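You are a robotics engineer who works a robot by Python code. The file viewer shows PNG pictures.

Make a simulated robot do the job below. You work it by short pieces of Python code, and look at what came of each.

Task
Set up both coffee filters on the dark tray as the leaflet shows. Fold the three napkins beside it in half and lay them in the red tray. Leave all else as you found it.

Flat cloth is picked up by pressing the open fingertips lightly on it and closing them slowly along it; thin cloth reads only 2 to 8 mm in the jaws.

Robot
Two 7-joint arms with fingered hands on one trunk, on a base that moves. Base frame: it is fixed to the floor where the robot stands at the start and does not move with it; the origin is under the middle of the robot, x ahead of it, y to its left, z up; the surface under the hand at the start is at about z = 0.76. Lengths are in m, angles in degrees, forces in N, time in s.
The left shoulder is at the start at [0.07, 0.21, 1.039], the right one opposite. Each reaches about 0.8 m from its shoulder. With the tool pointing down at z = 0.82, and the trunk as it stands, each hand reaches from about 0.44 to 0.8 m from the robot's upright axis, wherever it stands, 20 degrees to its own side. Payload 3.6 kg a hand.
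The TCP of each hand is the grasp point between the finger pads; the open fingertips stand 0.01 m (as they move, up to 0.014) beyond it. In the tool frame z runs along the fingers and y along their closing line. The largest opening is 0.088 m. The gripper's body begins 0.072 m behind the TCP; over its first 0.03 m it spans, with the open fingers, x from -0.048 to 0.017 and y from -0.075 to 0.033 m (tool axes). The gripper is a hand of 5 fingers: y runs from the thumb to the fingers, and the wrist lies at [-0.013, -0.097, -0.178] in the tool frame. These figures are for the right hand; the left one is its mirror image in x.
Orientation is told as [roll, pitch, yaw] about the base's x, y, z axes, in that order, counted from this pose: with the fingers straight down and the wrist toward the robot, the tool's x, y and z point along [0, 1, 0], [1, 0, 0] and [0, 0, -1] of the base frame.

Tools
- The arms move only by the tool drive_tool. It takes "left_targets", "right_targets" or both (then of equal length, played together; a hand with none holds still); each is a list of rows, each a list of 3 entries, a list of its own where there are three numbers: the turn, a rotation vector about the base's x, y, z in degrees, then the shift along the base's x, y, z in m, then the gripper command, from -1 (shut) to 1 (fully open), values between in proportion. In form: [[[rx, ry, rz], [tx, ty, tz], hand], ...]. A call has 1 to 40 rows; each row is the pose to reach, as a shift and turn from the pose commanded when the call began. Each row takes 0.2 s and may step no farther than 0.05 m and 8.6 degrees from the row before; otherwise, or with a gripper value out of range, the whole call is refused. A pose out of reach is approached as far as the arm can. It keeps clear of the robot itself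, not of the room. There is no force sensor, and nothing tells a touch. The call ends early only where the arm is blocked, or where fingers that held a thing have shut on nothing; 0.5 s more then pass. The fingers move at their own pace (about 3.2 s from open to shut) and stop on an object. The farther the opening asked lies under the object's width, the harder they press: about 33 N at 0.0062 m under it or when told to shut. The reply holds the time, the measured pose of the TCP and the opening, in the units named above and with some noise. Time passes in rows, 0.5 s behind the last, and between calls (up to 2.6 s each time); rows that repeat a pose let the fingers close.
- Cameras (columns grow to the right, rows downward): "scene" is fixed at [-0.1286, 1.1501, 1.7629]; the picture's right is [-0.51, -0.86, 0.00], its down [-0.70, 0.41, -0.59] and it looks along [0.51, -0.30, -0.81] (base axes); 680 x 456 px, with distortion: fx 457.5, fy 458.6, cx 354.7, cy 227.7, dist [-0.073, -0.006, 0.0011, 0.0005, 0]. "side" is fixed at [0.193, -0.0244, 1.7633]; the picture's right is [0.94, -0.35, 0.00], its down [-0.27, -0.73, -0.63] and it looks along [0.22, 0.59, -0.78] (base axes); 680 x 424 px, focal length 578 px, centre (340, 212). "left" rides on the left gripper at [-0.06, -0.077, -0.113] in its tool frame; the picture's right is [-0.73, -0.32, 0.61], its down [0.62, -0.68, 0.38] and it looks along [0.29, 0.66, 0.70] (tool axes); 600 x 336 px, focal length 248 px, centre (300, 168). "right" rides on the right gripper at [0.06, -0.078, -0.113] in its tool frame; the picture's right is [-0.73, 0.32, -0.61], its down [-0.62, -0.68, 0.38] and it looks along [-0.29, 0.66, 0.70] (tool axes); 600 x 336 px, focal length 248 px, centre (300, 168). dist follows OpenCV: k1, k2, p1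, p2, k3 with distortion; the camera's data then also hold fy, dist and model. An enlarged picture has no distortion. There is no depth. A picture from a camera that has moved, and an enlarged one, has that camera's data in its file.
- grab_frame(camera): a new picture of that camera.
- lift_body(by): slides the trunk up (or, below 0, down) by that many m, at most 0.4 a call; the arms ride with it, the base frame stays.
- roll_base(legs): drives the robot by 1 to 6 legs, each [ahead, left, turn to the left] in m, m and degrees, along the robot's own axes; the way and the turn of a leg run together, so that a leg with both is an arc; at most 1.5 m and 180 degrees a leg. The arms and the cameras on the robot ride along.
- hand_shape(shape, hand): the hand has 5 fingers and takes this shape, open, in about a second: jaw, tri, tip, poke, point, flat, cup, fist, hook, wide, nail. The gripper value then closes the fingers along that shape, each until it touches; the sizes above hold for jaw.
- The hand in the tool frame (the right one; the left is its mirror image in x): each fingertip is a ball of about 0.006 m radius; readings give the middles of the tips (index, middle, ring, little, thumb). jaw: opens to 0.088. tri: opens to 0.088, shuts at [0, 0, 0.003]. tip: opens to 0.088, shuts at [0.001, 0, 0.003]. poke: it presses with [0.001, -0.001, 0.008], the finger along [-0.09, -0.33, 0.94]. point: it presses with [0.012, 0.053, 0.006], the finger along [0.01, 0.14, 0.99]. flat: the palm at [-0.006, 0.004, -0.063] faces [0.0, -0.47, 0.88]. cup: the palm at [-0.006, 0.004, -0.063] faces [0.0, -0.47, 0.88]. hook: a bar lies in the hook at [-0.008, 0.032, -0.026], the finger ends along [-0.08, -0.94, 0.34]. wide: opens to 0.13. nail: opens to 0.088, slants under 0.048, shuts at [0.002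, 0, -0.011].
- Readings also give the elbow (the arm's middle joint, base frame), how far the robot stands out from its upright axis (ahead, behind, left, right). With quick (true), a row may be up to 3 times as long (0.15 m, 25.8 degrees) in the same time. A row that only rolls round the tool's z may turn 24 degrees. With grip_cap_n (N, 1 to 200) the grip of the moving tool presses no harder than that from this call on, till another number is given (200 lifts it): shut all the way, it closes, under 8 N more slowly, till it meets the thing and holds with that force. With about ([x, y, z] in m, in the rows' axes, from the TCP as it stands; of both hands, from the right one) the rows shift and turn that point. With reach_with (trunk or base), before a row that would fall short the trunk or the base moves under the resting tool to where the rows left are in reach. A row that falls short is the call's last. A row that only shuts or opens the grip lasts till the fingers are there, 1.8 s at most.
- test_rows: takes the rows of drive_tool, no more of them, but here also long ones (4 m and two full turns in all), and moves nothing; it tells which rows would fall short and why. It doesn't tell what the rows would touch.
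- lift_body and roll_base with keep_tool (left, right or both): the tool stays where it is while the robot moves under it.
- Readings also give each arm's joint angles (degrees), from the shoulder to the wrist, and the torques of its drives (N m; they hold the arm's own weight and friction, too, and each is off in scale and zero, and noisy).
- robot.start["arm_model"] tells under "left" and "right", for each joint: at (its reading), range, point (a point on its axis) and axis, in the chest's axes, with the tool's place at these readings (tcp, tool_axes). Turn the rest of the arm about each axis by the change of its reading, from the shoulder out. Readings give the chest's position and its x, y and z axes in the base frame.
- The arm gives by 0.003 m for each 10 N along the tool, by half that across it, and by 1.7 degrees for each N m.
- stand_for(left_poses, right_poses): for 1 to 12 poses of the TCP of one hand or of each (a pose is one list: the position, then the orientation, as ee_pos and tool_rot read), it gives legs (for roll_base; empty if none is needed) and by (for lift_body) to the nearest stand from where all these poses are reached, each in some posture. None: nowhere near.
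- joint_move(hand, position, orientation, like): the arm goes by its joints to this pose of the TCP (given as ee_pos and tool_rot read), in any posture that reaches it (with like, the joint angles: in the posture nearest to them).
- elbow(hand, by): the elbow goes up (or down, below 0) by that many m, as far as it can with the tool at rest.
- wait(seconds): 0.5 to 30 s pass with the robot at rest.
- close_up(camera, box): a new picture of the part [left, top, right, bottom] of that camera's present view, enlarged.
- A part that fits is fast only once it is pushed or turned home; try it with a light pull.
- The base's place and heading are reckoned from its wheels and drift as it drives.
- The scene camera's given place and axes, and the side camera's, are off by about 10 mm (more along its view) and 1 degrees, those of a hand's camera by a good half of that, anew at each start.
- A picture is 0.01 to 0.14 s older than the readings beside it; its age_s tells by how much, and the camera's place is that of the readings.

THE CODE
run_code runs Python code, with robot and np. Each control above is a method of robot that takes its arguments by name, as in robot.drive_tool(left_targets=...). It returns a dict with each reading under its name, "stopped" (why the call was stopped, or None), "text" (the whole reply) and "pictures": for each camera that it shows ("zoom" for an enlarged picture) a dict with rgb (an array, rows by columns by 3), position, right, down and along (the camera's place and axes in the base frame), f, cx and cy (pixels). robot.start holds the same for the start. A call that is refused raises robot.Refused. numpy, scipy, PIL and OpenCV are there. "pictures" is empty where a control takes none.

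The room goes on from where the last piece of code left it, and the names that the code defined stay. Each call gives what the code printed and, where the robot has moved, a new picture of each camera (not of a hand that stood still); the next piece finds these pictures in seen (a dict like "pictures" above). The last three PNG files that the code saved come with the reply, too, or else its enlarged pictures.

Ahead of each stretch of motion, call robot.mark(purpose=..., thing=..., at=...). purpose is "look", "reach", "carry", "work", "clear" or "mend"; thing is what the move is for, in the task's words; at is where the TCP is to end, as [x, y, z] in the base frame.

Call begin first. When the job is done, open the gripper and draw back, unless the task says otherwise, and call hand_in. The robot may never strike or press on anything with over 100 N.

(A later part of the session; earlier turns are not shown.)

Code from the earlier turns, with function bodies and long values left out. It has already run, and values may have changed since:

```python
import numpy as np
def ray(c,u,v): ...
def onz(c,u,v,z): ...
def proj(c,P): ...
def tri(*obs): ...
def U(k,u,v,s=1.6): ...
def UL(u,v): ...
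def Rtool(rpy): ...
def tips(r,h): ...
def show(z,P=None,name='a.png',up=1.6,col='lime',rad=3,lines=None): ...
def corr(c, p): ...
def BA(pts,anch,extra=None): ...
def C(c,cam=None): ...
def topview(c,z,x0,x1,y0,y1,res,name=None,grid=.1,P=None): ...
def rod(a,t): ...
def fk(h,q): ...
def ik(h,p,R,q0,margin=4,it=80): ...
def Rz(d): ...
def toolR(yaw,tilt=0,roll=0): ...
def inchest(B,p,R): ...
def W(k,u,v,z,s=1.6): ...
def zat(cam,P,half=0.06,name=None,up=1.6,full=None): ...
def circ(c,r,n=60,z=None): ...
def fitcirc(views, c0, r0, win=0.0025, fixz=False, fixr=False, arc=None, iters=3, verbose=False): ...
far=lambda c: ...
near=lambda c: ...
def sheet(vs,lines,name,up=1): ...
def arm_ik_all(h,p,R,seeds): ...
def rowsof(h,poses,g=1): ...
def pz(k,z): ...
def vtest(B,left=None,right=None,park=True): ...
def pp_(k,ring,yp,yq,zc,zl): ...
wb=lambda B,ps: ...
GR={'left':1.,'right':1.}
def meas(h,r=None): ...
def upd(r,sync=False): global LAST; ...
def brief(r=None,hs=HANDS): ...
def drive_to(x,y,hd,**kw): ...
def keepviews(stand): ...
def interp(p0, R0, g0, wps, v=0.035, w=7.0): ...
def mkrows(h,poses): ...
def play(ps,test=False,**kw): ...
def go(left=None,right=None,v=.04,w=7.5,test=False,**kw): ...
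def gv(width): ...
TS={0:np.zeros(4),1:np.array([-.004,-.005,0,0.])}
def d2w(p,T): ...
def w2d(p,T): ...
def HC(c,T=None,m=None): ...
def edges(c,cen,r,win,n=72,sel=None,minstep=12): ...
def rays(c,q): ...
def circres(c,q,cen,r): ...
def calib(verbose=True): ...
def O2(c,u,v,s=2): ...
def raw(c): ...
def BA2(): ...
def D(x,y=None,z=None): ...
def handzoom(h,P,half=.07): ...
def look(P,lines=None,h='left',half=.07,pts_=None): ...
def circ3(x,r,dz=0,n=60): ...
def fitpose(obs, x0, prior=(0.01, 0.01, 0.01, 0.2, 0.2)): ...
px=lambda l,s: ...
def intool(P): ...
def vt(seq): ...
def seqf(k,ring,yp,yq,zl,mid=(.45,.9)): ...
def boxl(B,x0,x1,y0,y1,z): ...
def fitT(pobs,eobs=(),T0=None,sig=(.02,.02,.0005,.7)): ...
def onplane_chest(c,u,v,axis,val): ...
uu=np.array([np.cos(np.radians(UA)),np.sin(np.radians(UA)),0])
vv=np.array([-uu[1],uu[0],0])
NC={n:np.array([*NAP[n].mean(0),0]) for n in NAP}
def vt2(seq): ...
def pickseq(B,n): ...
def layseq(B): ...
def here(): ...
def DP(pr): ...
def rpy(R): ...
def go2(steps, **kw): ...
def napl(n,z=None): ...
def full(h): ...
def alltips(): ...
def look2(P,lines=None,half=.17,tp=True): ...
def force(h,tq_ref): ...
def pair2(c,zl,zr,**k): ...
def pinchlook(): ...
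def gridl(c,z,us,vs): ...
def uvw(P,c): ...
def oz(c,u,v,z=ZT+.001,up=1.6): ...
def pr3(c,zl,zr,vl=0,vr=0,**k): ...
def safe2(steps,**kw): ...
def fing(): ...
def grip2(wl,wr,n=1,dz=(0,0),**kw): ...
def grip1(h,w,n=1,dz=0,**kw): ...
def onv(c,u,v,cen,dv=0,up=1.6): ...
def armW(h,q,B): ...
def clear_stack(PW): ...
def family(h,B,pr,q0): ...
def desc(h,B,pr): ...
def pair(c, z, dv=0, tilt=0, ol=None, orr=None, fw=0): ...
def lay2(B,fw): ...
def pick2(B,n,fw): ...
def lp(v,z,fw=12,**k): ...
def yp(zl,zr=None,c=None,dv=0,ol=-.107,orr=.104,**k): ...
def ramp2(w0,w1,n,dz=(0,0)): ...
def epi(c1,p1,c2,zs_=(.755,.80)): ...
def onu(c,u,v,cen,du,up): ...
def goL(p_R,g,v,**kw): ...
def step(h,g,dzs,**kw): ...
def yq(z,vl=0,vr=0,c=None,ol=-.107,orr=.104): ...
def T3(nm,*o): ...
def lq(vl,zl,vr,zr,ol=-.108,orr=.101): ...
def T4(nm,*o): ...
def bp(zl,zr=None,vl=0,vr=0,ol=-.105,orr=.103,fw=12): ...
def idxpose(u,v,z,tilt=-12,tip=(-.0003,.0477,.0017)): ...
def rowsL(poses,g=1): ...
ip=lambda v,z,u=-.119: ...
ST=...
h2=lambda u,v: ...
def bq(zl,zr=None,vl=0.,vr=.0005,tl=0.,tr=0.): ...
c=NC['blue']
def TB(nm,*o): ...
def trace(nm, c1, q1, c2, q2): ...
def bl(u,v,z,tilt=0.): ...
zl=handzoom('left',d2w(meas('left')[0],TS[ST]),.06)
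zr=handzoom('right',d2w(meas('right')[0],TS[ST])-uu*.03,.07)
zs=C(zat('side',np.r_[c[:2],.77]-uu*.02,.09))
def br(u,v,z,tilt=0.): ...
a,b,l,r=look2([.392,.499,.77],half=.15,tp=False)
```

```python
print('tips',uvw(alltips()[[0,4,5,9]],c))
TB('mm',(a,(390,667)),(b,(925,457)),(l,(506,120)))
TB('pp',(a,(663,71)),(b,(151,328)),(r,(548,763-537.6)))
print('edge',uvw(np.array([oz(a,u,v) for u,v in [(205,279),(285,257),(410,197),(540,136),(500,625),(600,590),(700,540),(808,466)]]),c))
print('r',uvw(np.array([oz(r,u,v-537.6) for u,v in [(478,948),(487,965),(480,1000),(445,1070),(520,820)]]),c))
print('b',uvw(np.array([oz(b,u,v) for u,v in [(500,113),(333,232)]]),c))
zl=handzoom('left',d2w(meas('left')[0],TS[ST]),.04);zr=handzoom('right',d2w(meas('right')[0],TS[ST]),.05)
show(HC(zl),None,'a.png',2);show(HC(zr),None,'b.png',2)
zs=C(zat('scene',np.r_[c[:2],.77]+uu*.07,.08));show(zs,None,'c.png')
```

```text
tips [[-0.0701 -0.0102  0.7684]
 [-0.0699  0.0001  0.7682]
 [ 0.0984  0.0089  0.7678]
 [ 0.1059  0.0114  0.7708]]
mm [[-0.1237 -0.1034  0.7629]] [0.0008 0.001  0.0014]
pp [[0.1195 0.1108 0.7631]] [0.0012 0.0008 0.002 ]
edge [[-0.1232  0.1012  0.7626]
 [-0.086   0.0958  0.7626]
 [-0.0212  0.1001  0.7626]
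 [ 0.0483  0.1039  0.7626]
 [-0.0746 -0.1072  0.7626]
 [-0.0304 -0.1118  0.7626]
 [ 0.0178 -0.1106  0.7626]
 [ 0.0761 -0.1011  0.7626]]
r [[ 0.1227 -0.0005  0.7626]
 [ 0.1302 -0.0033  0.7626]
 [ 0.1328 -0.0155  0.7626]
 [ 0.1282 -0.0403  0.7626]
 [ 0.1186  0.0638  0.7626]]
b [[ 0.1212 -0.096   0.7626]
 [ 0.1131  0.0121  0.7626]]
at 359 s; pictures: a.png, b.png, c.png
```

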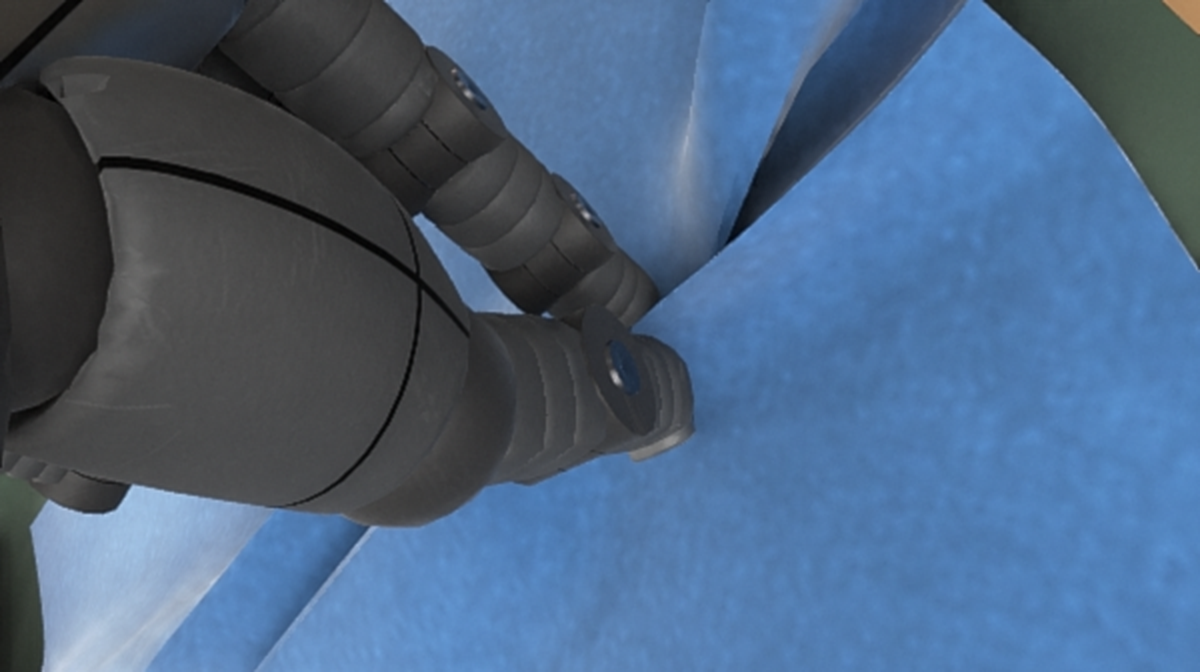

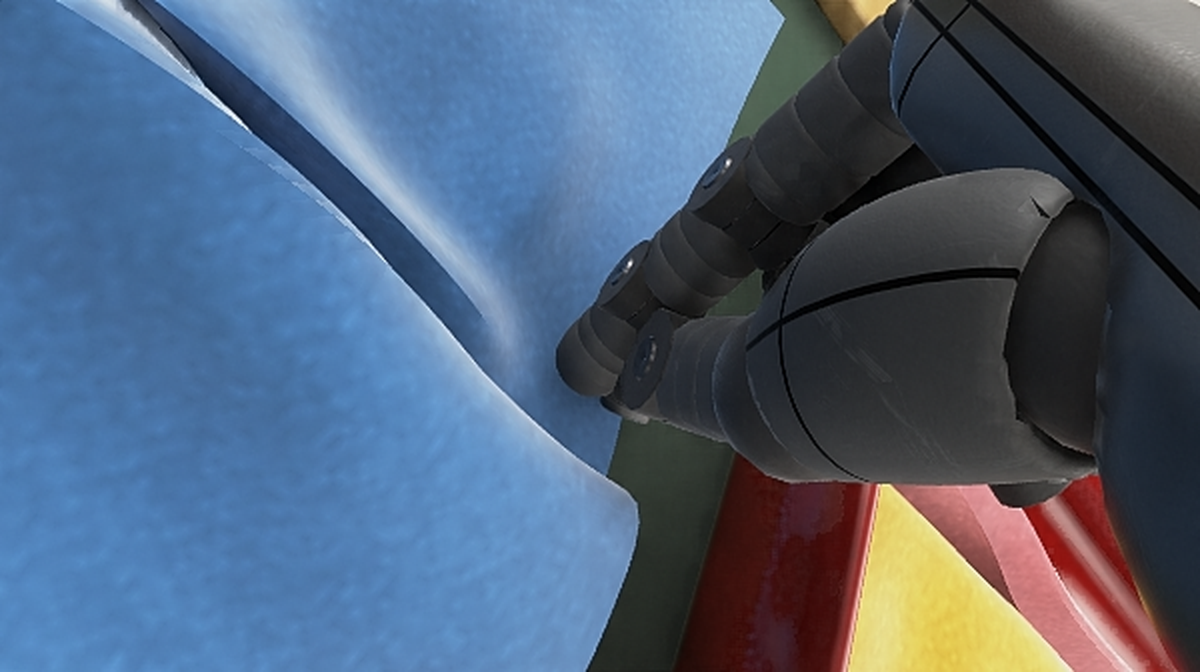

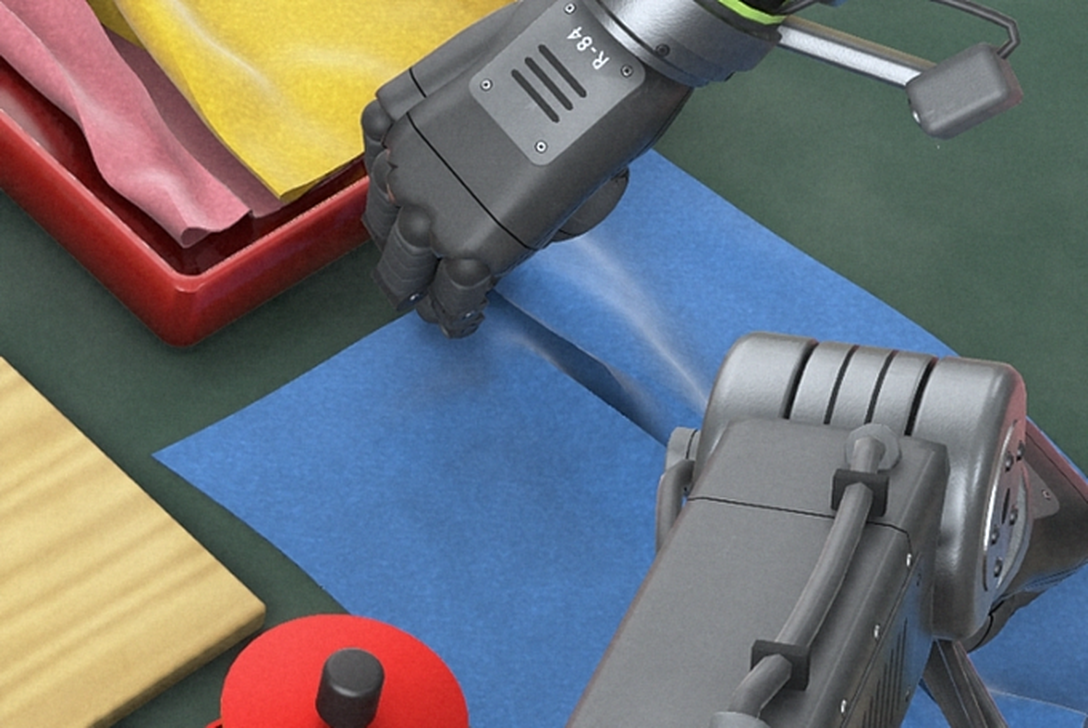

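```python
robot.mark(purpose='mend',thing='blue napkin',at=[float(x) for x in DP(br(.066,.0,.797))[0]])
safe2([((bl(-.070,-.008,.777,.5),br(.1035,.009,.785,1.5)),(-1,gv(.01)),.014),((bl(-.070,-.007,.782,0),br(.095,.007,.799,0)),(-1,gv(.04)),.016),((bl(-.070,-.006,.785,0),br(.066,.0,.799,0)),(-1,gv(.05)),.012)])
fing();print('tips',uvw(alltips()[[0,4,5,9]],c))
a,b,l,r=look2([.392,.499,.77],half=.15,tp=False)
```

```text
left z 0.7849 w 0.0 idx [-0.0025  0.0027  0.0022] mid [ 0.0076 -0.0025 -0.0488] th [-0.0003 -0.0075  0.0038] F [-2.8  2.9  0.4]
right z 0.7982 w 0.0462 idx [0.0003 0.0313 0.0047] mid [-0.0072 -0.0016 -0.0406] th [ 0.0001 -0.0306  0.0038] F [-1.8 -1.4  0.8]
tips [[-0.0718 -0.0094  0.7825]
 [-0.0693  0.0008  0.7814]
 [ 0.0667  0.0305  0.7938]
 [ 0.0668 -0.0314  0.7948]]
at 364 s; pictures: scene, right, left, side, a.png, b.png, c.png
```

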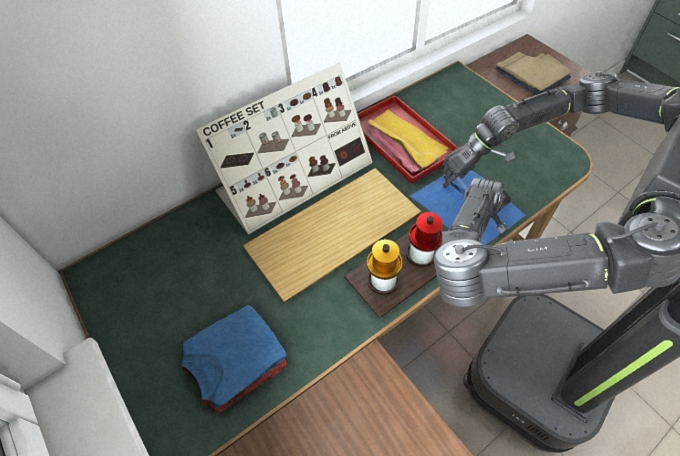

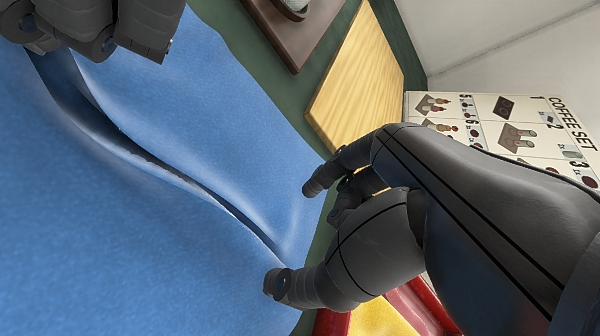

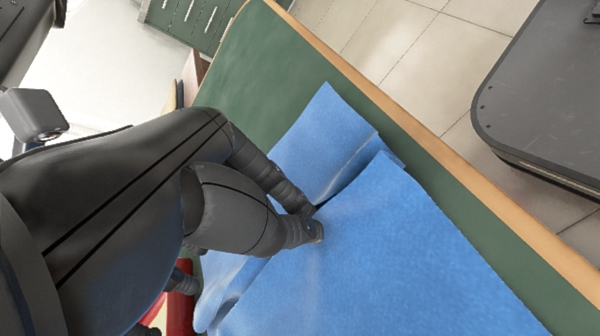

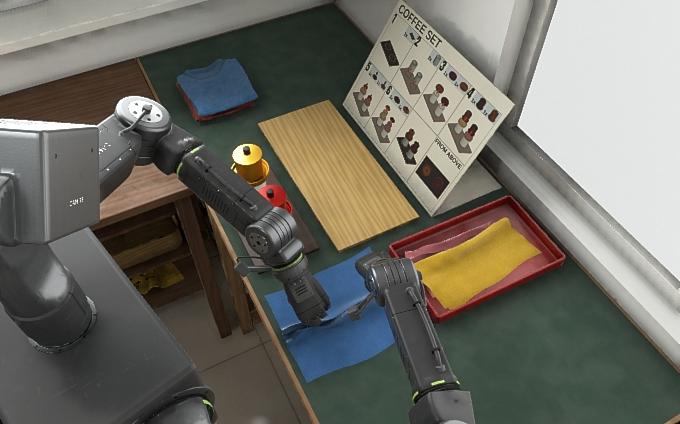

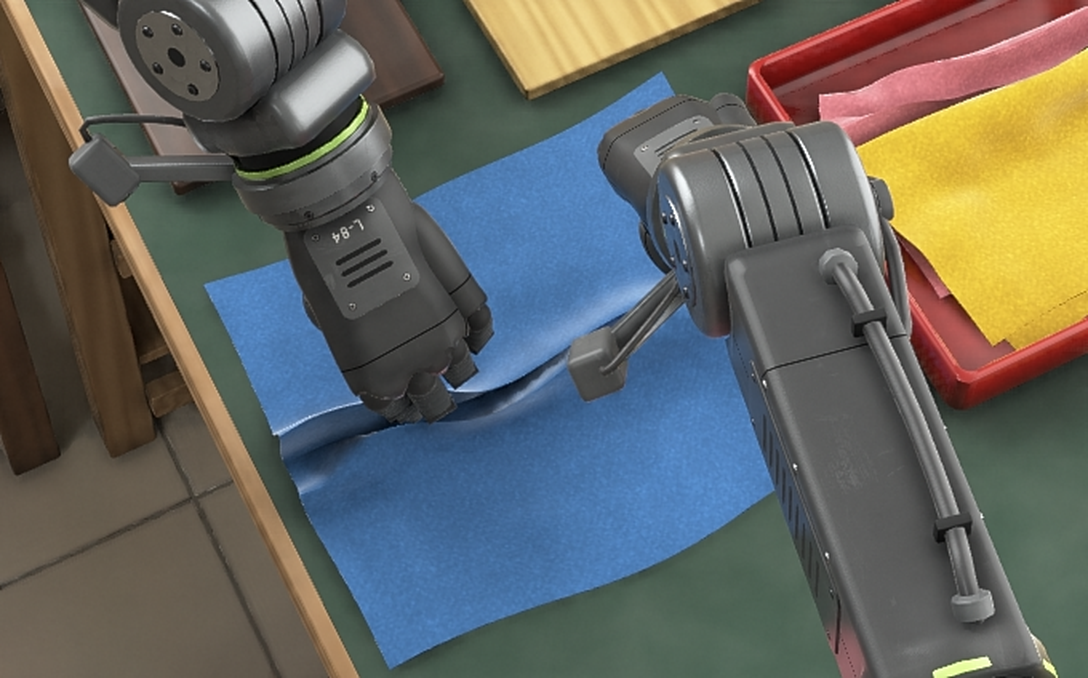

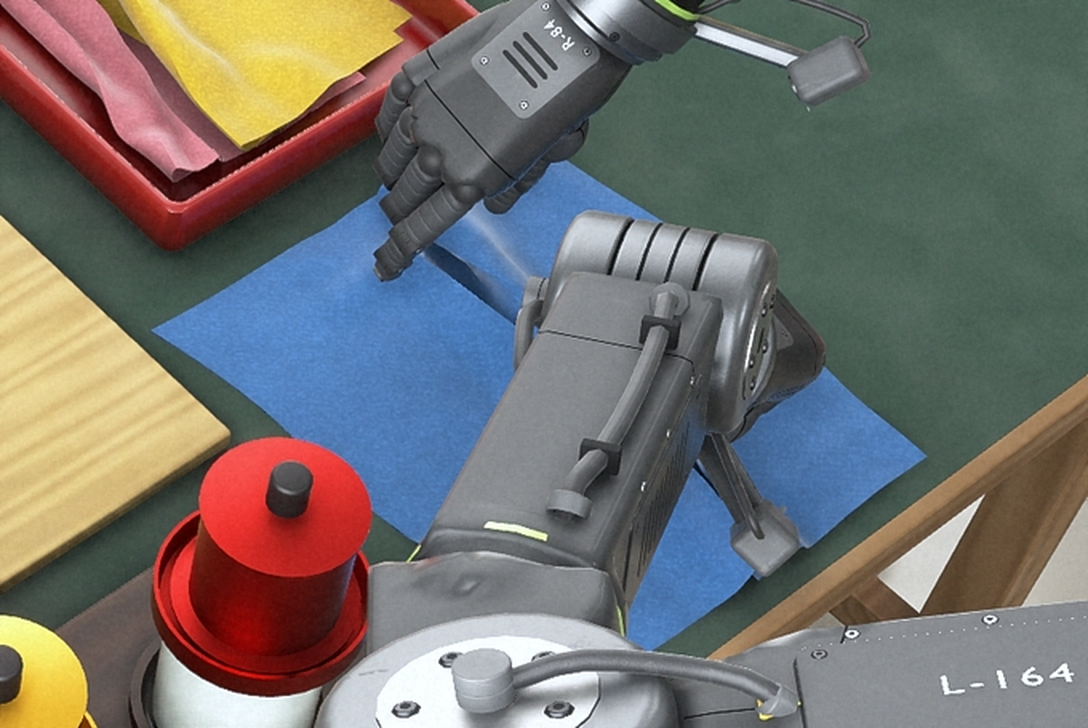

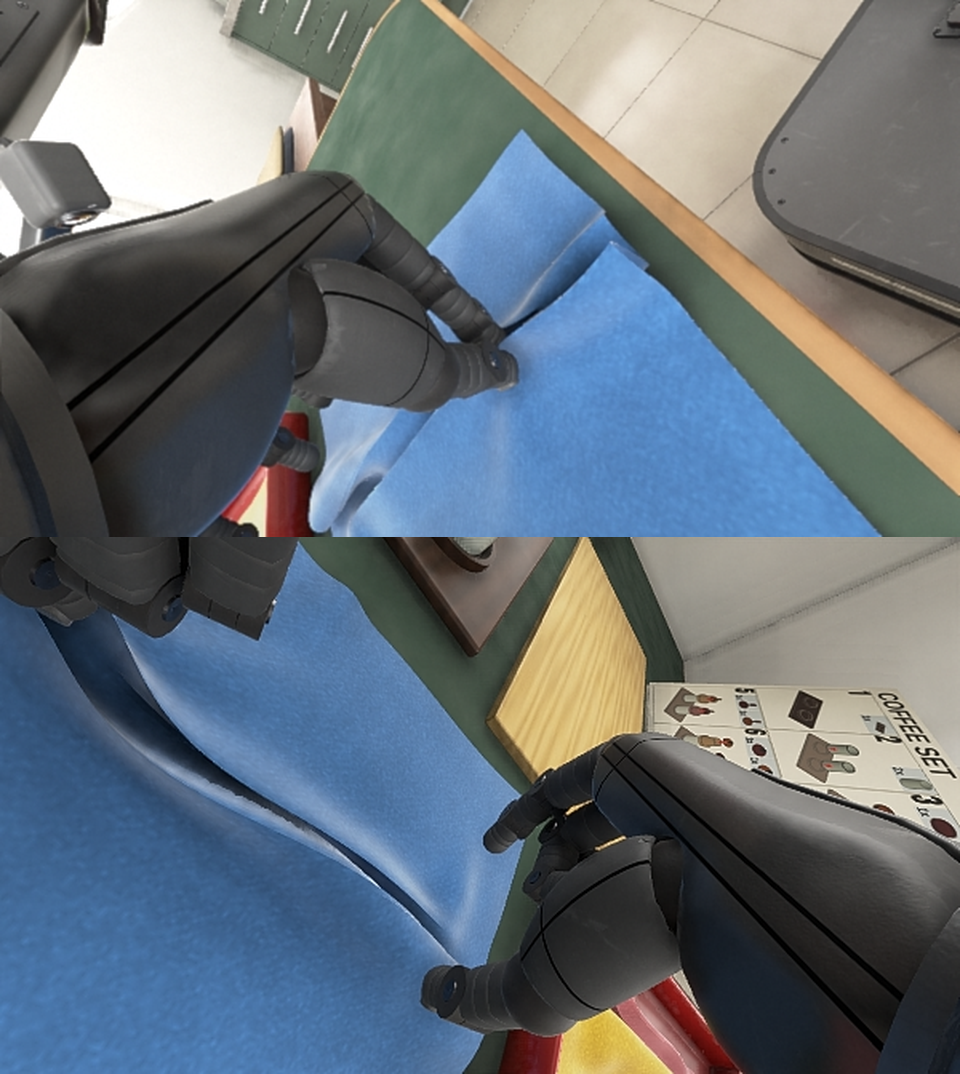

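```python
PL=d2w(meas('left')[0],TS[ST])
zl=HC(handzoom('left',PL-uu*.02,.045));zr=HC(handzoom('right',PL+uu*.02-[0,0,.008],.045))
show(zl,None,'a.png',2);show(zr,alltips()[[0,4]],'b.png',2)
zs=C(zat('side',PL,.07));show(zs,alltips()[[0,4]],'c.png')
```

```text
at 365 s; pictures: a.png, b.png, c.png
```

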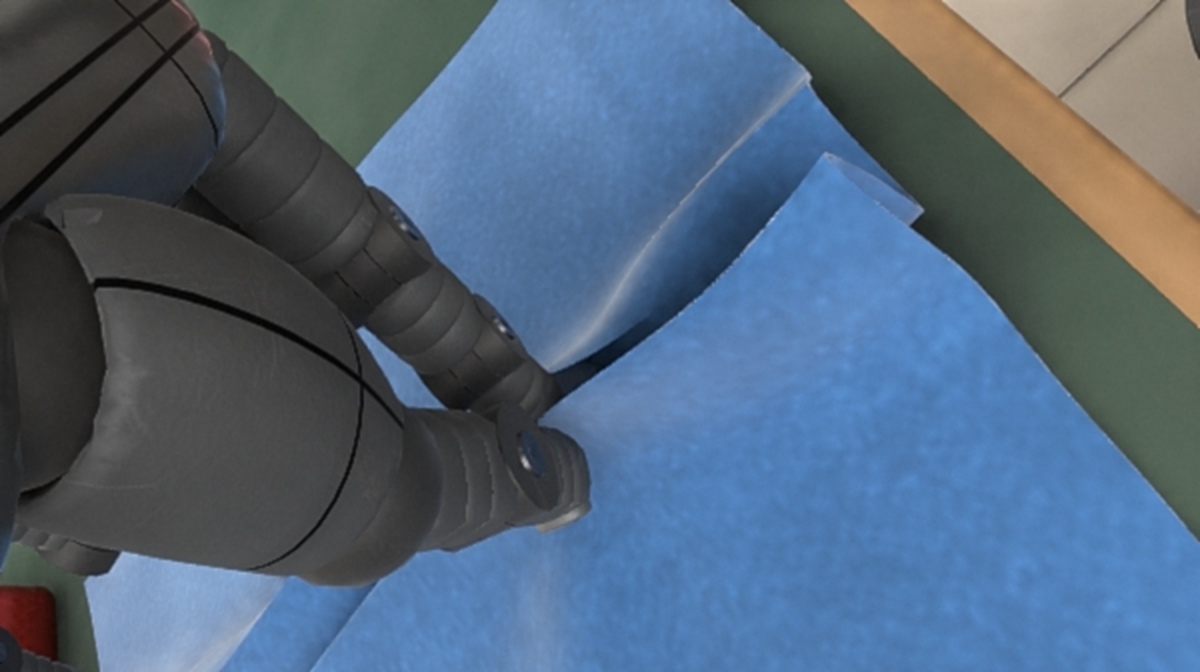

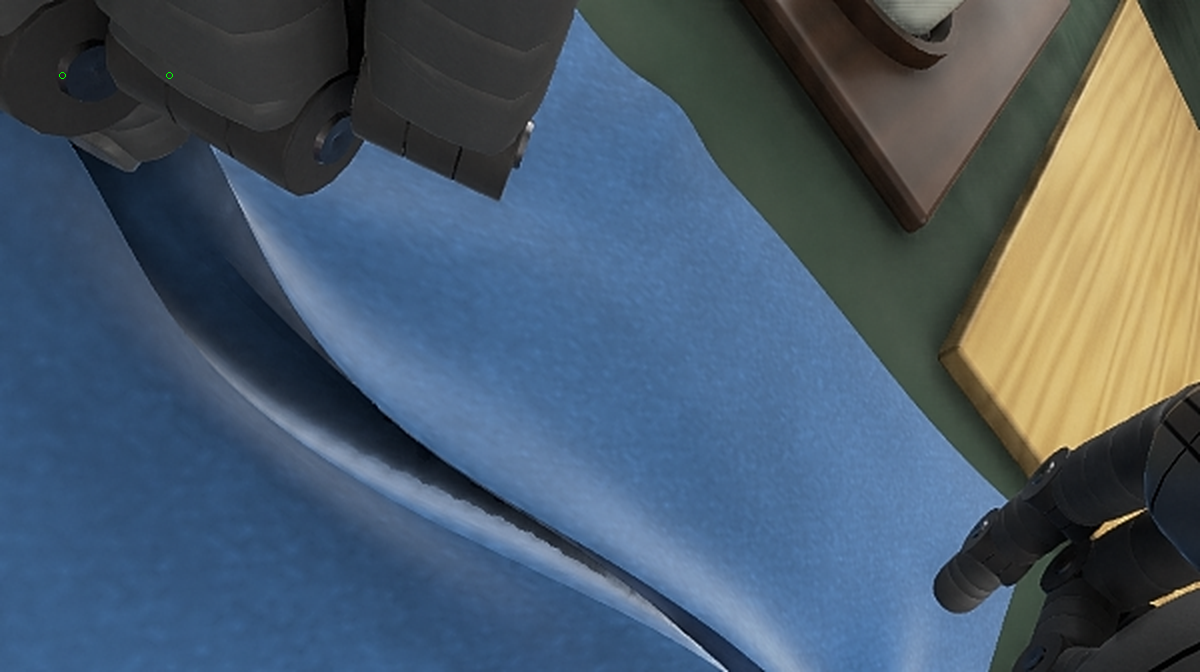

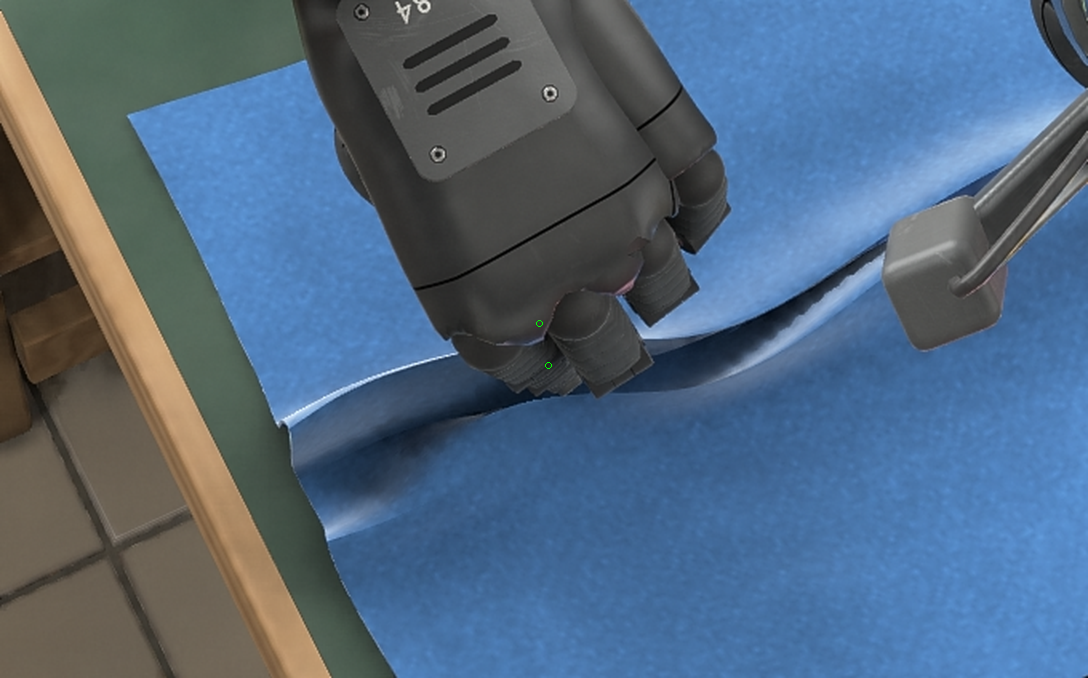

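```python
def tr2(nm,c1,u1,q1,c2,u2,q2):
    Q2=np.vstack([np.linspace(q2[i],q2[i+1],25) for i in range(len(q2)-1)])
    for q in q1:
        best=min(((tri((c1,*px(q,u1)),(c2,*px(tuple(w),u2)))) for w in Q2),key=lambda t:np.sum(t[1]))
        print(nm,q,uvw(best[0],c),np.round(best[1],4))
tr2('-v near',zl,2,[(808,75),(740,137),(680,210),(630,270),(590,335)],zs,1.6,[(327,540),(380,505),(430,455),(480,415),(520,402)])
tr2('+v near',zl,2,[(826,153),(770,225),(700,298),(620,360)],zs,1.6,[(285,422),(330,395),(385,370),(455,352)])
p,e=tri((zl,*px((808,75),2)),(zs,*px((327,540),1.6)));print('end -v',uvw(p,c),e)
p,e=tri((zl,*px((826,153),2)),(zs,*px((287,424),1.6)));print('end +v',uvw(p,c),e)
p,e=tri((zl,*px((922,210),2)),(zs,*px((291,465),1.6)));print('valley',uvw(p,c),e)
TB('mm',(a,(391,667)),(b,(926,458)),(l,(523,129)))
print('mp',uvw(oz(a,205,285),c))
PR=np.r_[c[:2],.775]+uu*.1
zr2=HC(handzoom('right',PR,.05));zl2=HC(handzoom('left',PR-uu*.03,.06));zs2=C(zat('scene',PR,.07))
show(zr2,None,'a.png',2);show(zl2,None,'b.png',2);show(zs2,None,'c.png')
```

```text
-v near (808, 75) [[-0.129  -0.0215  0.7741]] [0.0013 0.0013]
-v near (740, 137) [[-0.1187 -0.0207  0.7763]] [0.0001 0.0001]
-v near (680, 210) [[-0.1064 -0.0174  0.7788]] [0.0001 0.0001]
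-v near (630, 270) [[-0.0962 -0.0148  0.7809]] [0.0001 0.0001]
-v near (590, 335) [[-0.0849 -0.0126  0.7799]] [0. 0.]
+v near (826, 153) [[-0.1279 -0.0004  0.7885]] [0.001 0.001]
+v near (770, 225) [[-0.1188  0.0011  0.7882]] [0. 0.]
+v near (700, 298) [[-0.1067  0.0017  0.7883]] [0.0001 0.0001]
+v near (620, 360) [[-0.0927 -0.0002  0.7882]] [0.0001 0.0001]
end -v [[-0.129  -0.0215  0.7741]] [0.001349445734145314, 0.0013494457341452898]
end +v [[-0.1277 -0.0008  0.788 ]] [0.0010951754176337844, 0.0010951754176337725]
valley [[-0.1277  0.0008  0.7674]] [0.0008547855825274619, 0.0008547855825273308]
mm [[-0.1238 -0.1036  0.7625]] [0.0013 0.0008 0.0016]
mp [[-0.1244  0.0983  0.7626]]
at 365 s; pictures: a.png, b.png, c.png
```

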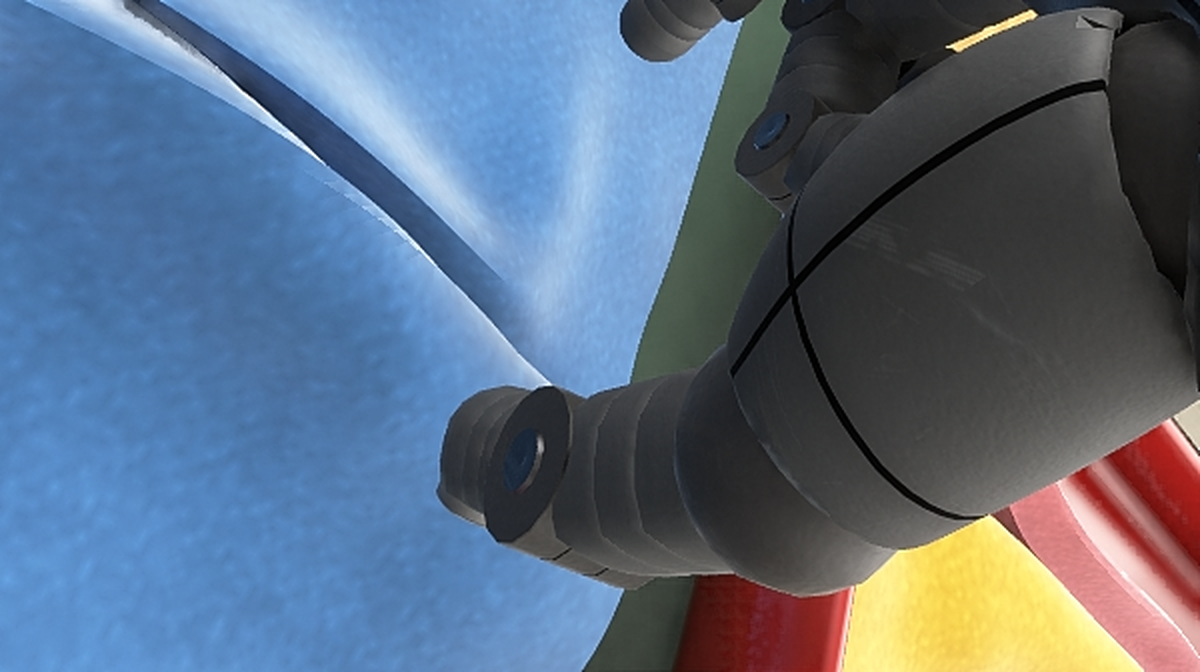

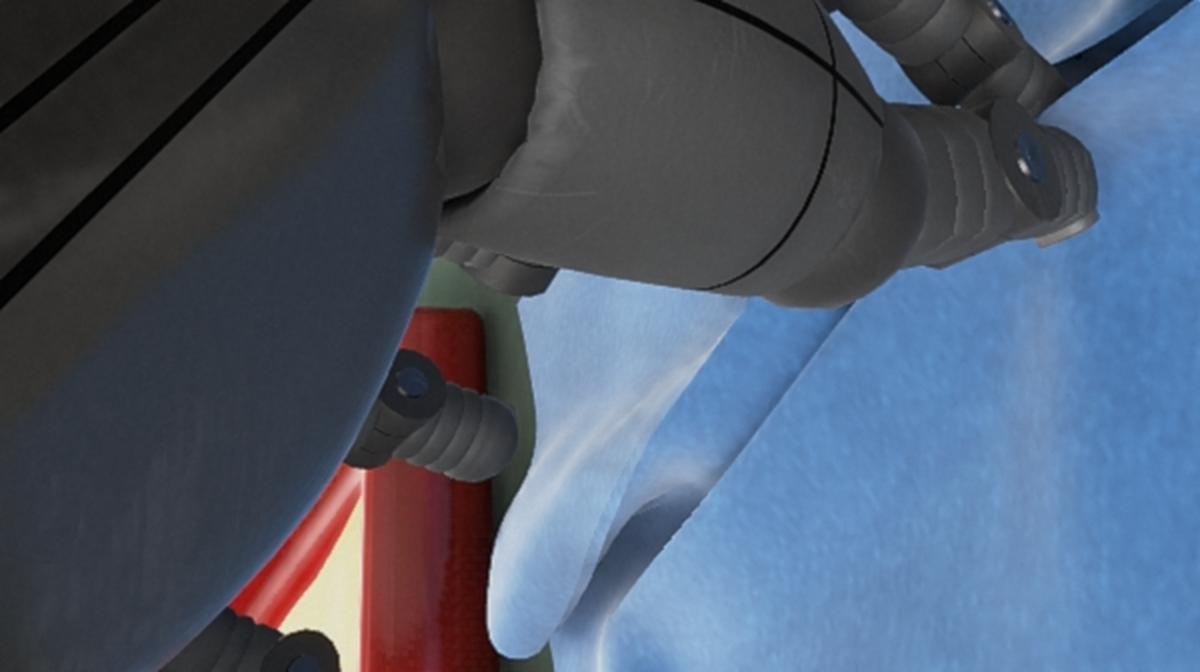

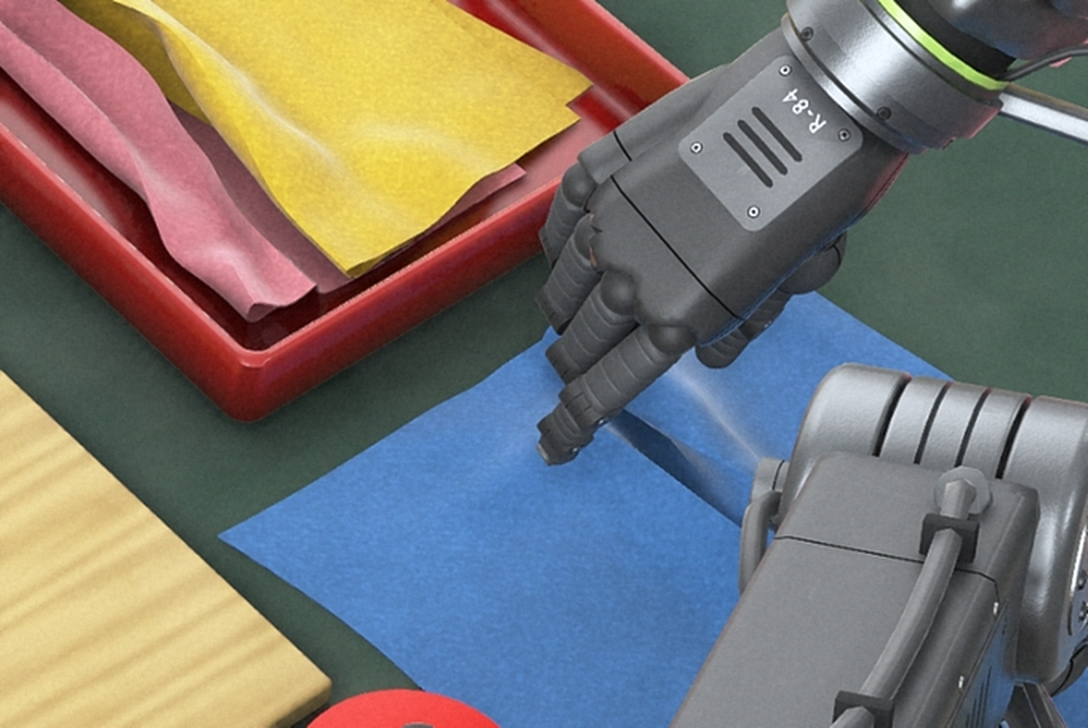

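```python
for nm,q1,q2 in(('apex',(492,625),(547,329)),):
    p,e=tri((zl2,*px(q1,2)),(zs2,*px(q2,1.6)));print(nm,uvw(p,c),e)
tr2('-v far',zr2,2,[(250,125),(330,165),(400,232),(470,305),(540,378)],zl2,2,[(745,300),(660,420),(625,500),(590,580),(550,640),(520,655)])
tr2('-v far b',zr2,2,[(250,125),(330,165),(400,232),(470,305),(540,378)],zl2,2,[(745,300),(650,380),(560,450),(510,520),(490,600),(500,650)])
print(uvw(np.array([oz(zr2,u,v,up=2) for u,v in[(633,380),(660,290),(700,170),(620,595),(585,670)]]),c))
print(uvw(np.array([oz(zs2,u,v) for u,v in[(219,536),(470,387),(540,340)]]),c))
for z in(.775,.78,.785,.79): print(z,uvw(np.array([oz(zr2,u,v,z,2) for u,v in[(330,165),(470,305),(550,385)]]),c))
```

```text
apex [[ 0.114  -0.0159  0.7752]] [0.0020470865465687152, 0.0020470865465687916]
-v far (250, 125) [[ 0.031  -0.0143  0.7833]] [0.0001 0.0001]
-v far (330, 165) [[ 0.0426 -0.0111  0.7822]] [0. 0.]
-v far (400, 232) [[ 0.0575 -0.01    0.7788]] [0. 0.]
-v far (470, 305) [[ 0.0752 -0.0093  0.7747]] [0.0001 0.0001]
-v far (540, 378) [[ 0.0941 -0.0094  0.7714]] [0.0001 0.0001]
-v far b (250, 125) [[ 0.0274 -0.0187  0.792 ]] [0. 0.]
-v far b (330, 165) [[ 0.0361 -0.0178  0.7952]] [0.0001 0.0001]
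-v far b (400, 232) [[ 0.048  -0.018   0.7943]] [0.0001 0.0001]
-v far b (470, 305) [[ 0.0618 -0.0185  0.7927]] [0.0001 0.0001]
-v far b (540, 378) [[ 0.0794 -0.0177  0.7884]] [0.0001 0.0001]
[[ 0.1213  0.0053  0.7626]
 [ 0.1209  0.0218  0.7626]
 [ 0.1212  0.0477  0.7626]
 [ 0.1329 -0.0236  0.7626]
 [ 0.1302 -0.0351  0.7626]]
[[ 0.1176  0.1114  0.7626]
 [ 0.117   0.0123  0.7626]
 [ 0.1185 -0.0178  0.7626]]
0.775 [[ 0.0462 -0.0074  0.775 ]
 [ 0.0749 -0.0095  0.775 ]
 [ 0.0933 -0.0109  0.775 ]]
0.78 [[ 0.0437 -0.01    0.78  ]
 [ 0.0712 -0.012   0.78  ]
 [ 0.0889 -0.0133  0.78  ]]
0.785 [[ 0.0412 -0.0126  0.785 ]
 [ 0.0675 -0.0146  0.785 ]
 [ 0.0844 -0.0158  0.785 ]]
0.79 [[ 0.0386 -0.0152  0.79  ]
 [ 0.0638 -0.0171  0.79  ]
 [ 0.08   -0.0182  0.79  ]]
at 365 s; pictures: none, as the robot has not moved
```

```python
robot.mark(purpose='mend',thing='blue napkin',at=[float(x) for x in DP(bl(-.070,.017,.774))[0]])
safe2([((bl(-.070,.007,.783),br(.090,-.010,.799)),(-1,gv(.04)),.014),((bl(-.070,.017,.774),br(.099,-.015,.788)),(-1,gv(.034)),.014)])
grip1('left',.014)
robot.mark(purpose='reach',thing='blue napkin',at=[float(x) for x in DP(bl(-.103,-.02,.773))[0]])
safe2([((bl(-.070,.017,.792),br(.099,-.015,.778)),(gv(.018),gv(.034)),.01),((bl(-.103,-.016,.802),br(.099,-.015,.772)),(gv(.026),gv(.034)),.017)])
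fing();print('tips',uvw(alltips()[[0,4,5,9]],c))
a,b,l,r=look2([.392,.499,.77],half=.15,tp=False)
```

```text
t 367.0 stopped None
left z 0.7737 w 0.016 idx [-0.0014  0.0135  0.0035] mid [ 0.0072 -0.004  -0.0396] th [ 0.     -0.0139  0.0028] F [-2.4  1.   0. ]
right z 0.7875 w 0.0349 idx [-0.0002  0.0231  0.0028] mid [-0.0072 -0.0016 -0.0406] th [ 0.0005 -0.0232  0.0023] F [-1.7 -0.1  0.6]
left z 0.802 w 0.0262 idx [-0.0008  0.0191  0.0034] mid [ 0.0072 -0.004  -0.0396] th [-0.0006 -0.0203  0.0033] F [-1.5  2.7  1.1]
right z 0.7718 w 0.0349 idx [-0.0002  0.0231  0.0028] mid [-0.0072 -0.0016 -0.0406] th [ 0.0005 -0.0232  0.0023] F [-1.  -0.8  0.9]
tips [[-0.103  -0.0354  0.7988]
 [-0.1029  0.004   0.799 ]
 [ 0.0993  0.007   0.7694]
 [ 0.0986 -0.0393  0.7697]]
at 369 s; pictures: scene, right, left, side, a.png, b.png, c.png
```

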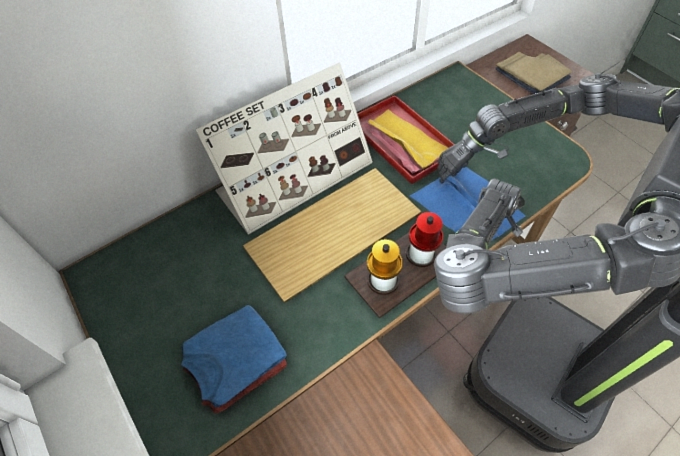

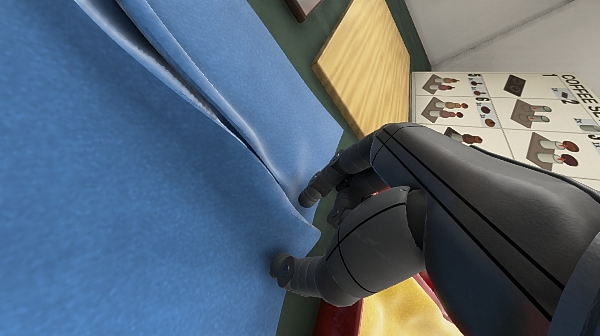

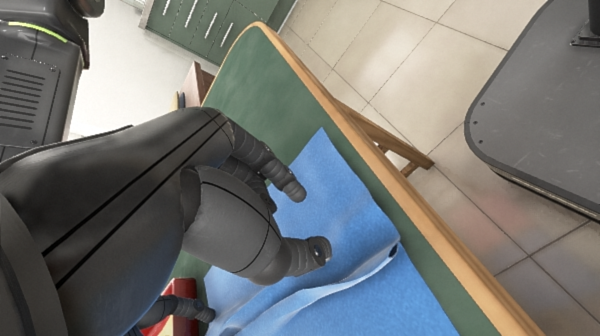

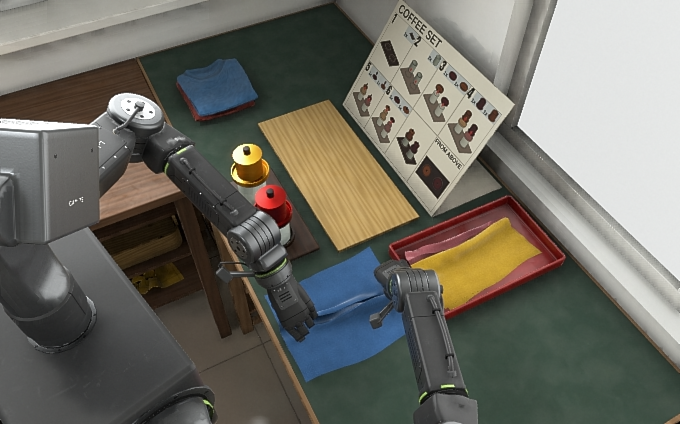

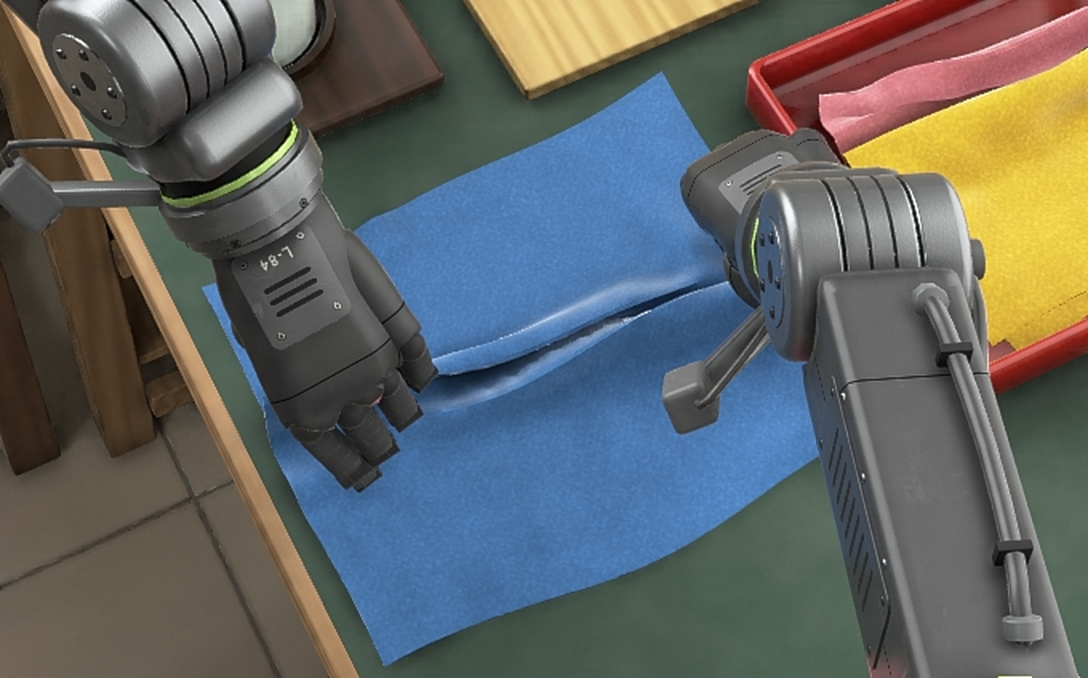

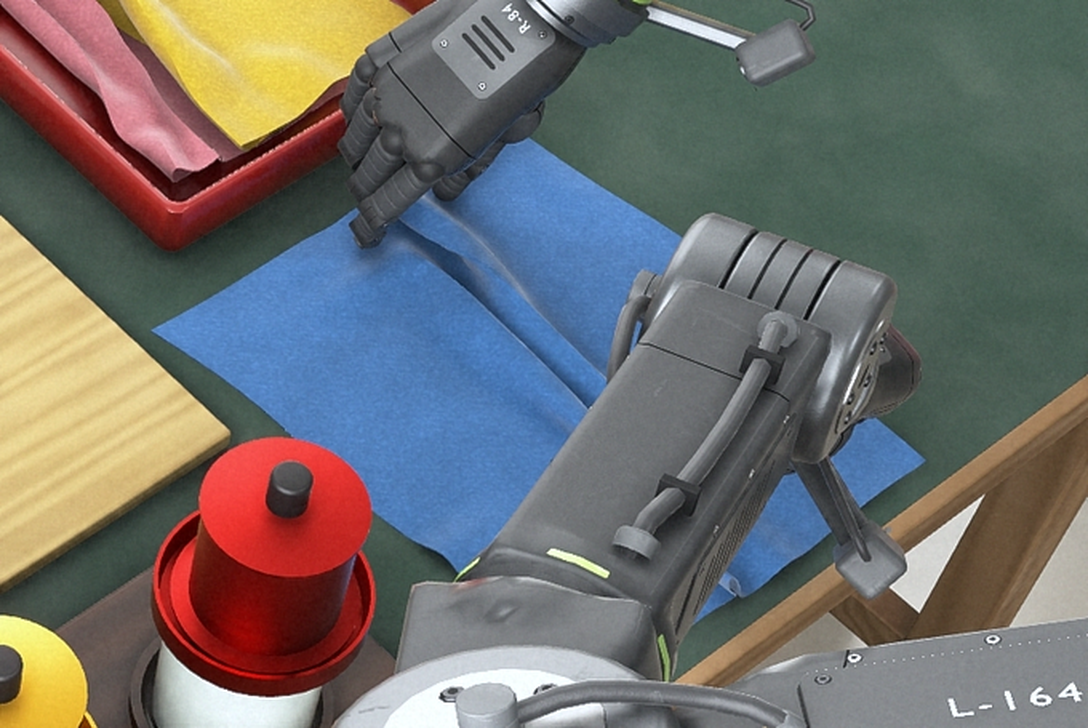

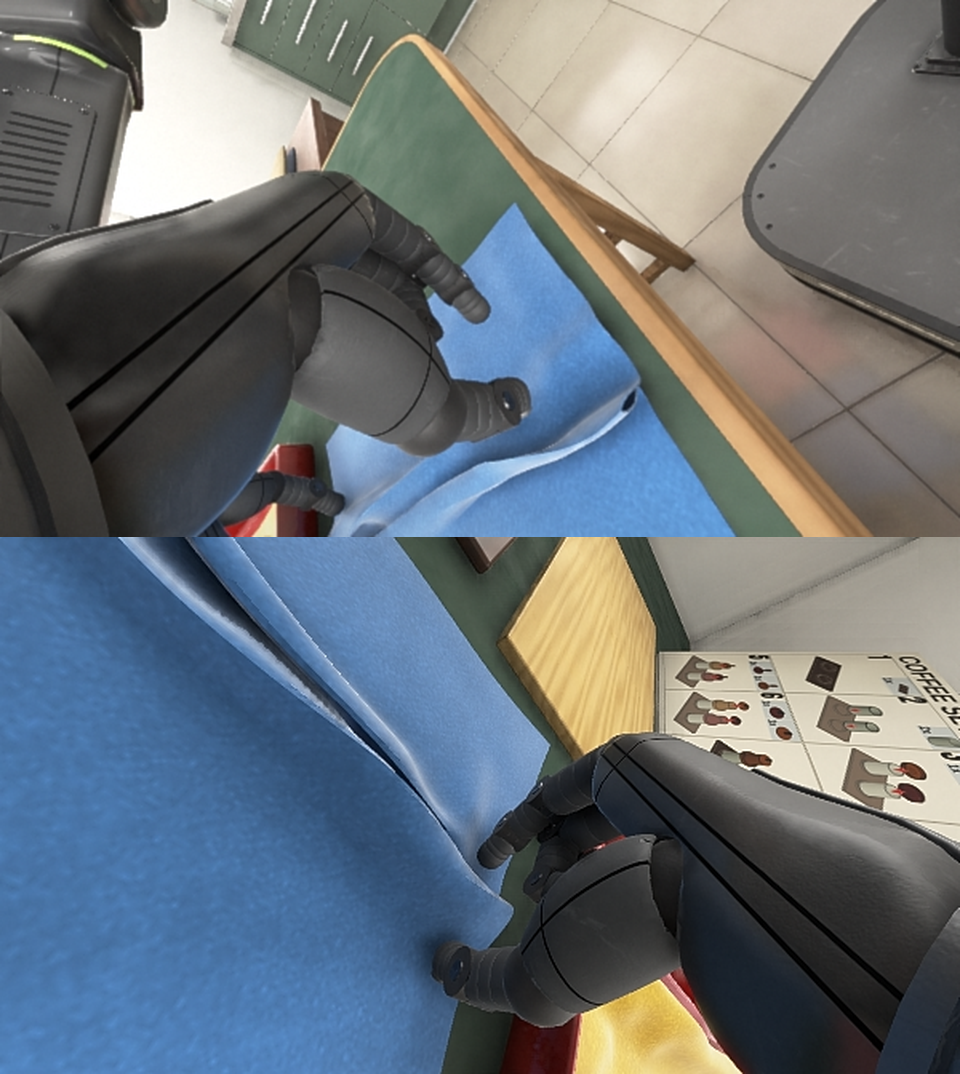

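```python
PN=np.r_[c[:2],.772]-uu*.1+vv*.005
zl=HC(handzoom('left',PN,.04));zs=C(zat('side',PN,.06));zc=C(zat('scene',PN,.06))
show(zl,None,'a.png',2);show(zs,None,'b.png');show(zc,None,'c.png')
TB('mm',(a,(385,665)),(b,(925,461)),(l,(515,203)))
print('mp',uvw(oz(a,202,287),c))
```

```text
mm [[-0.1249 -0.1019  0.7627]] [0.0006 0.0009 0.0013]
mp [[-0.126   0.0979  0.7626]]
at 369 s; pictures: a.png, b.png, c.png
```

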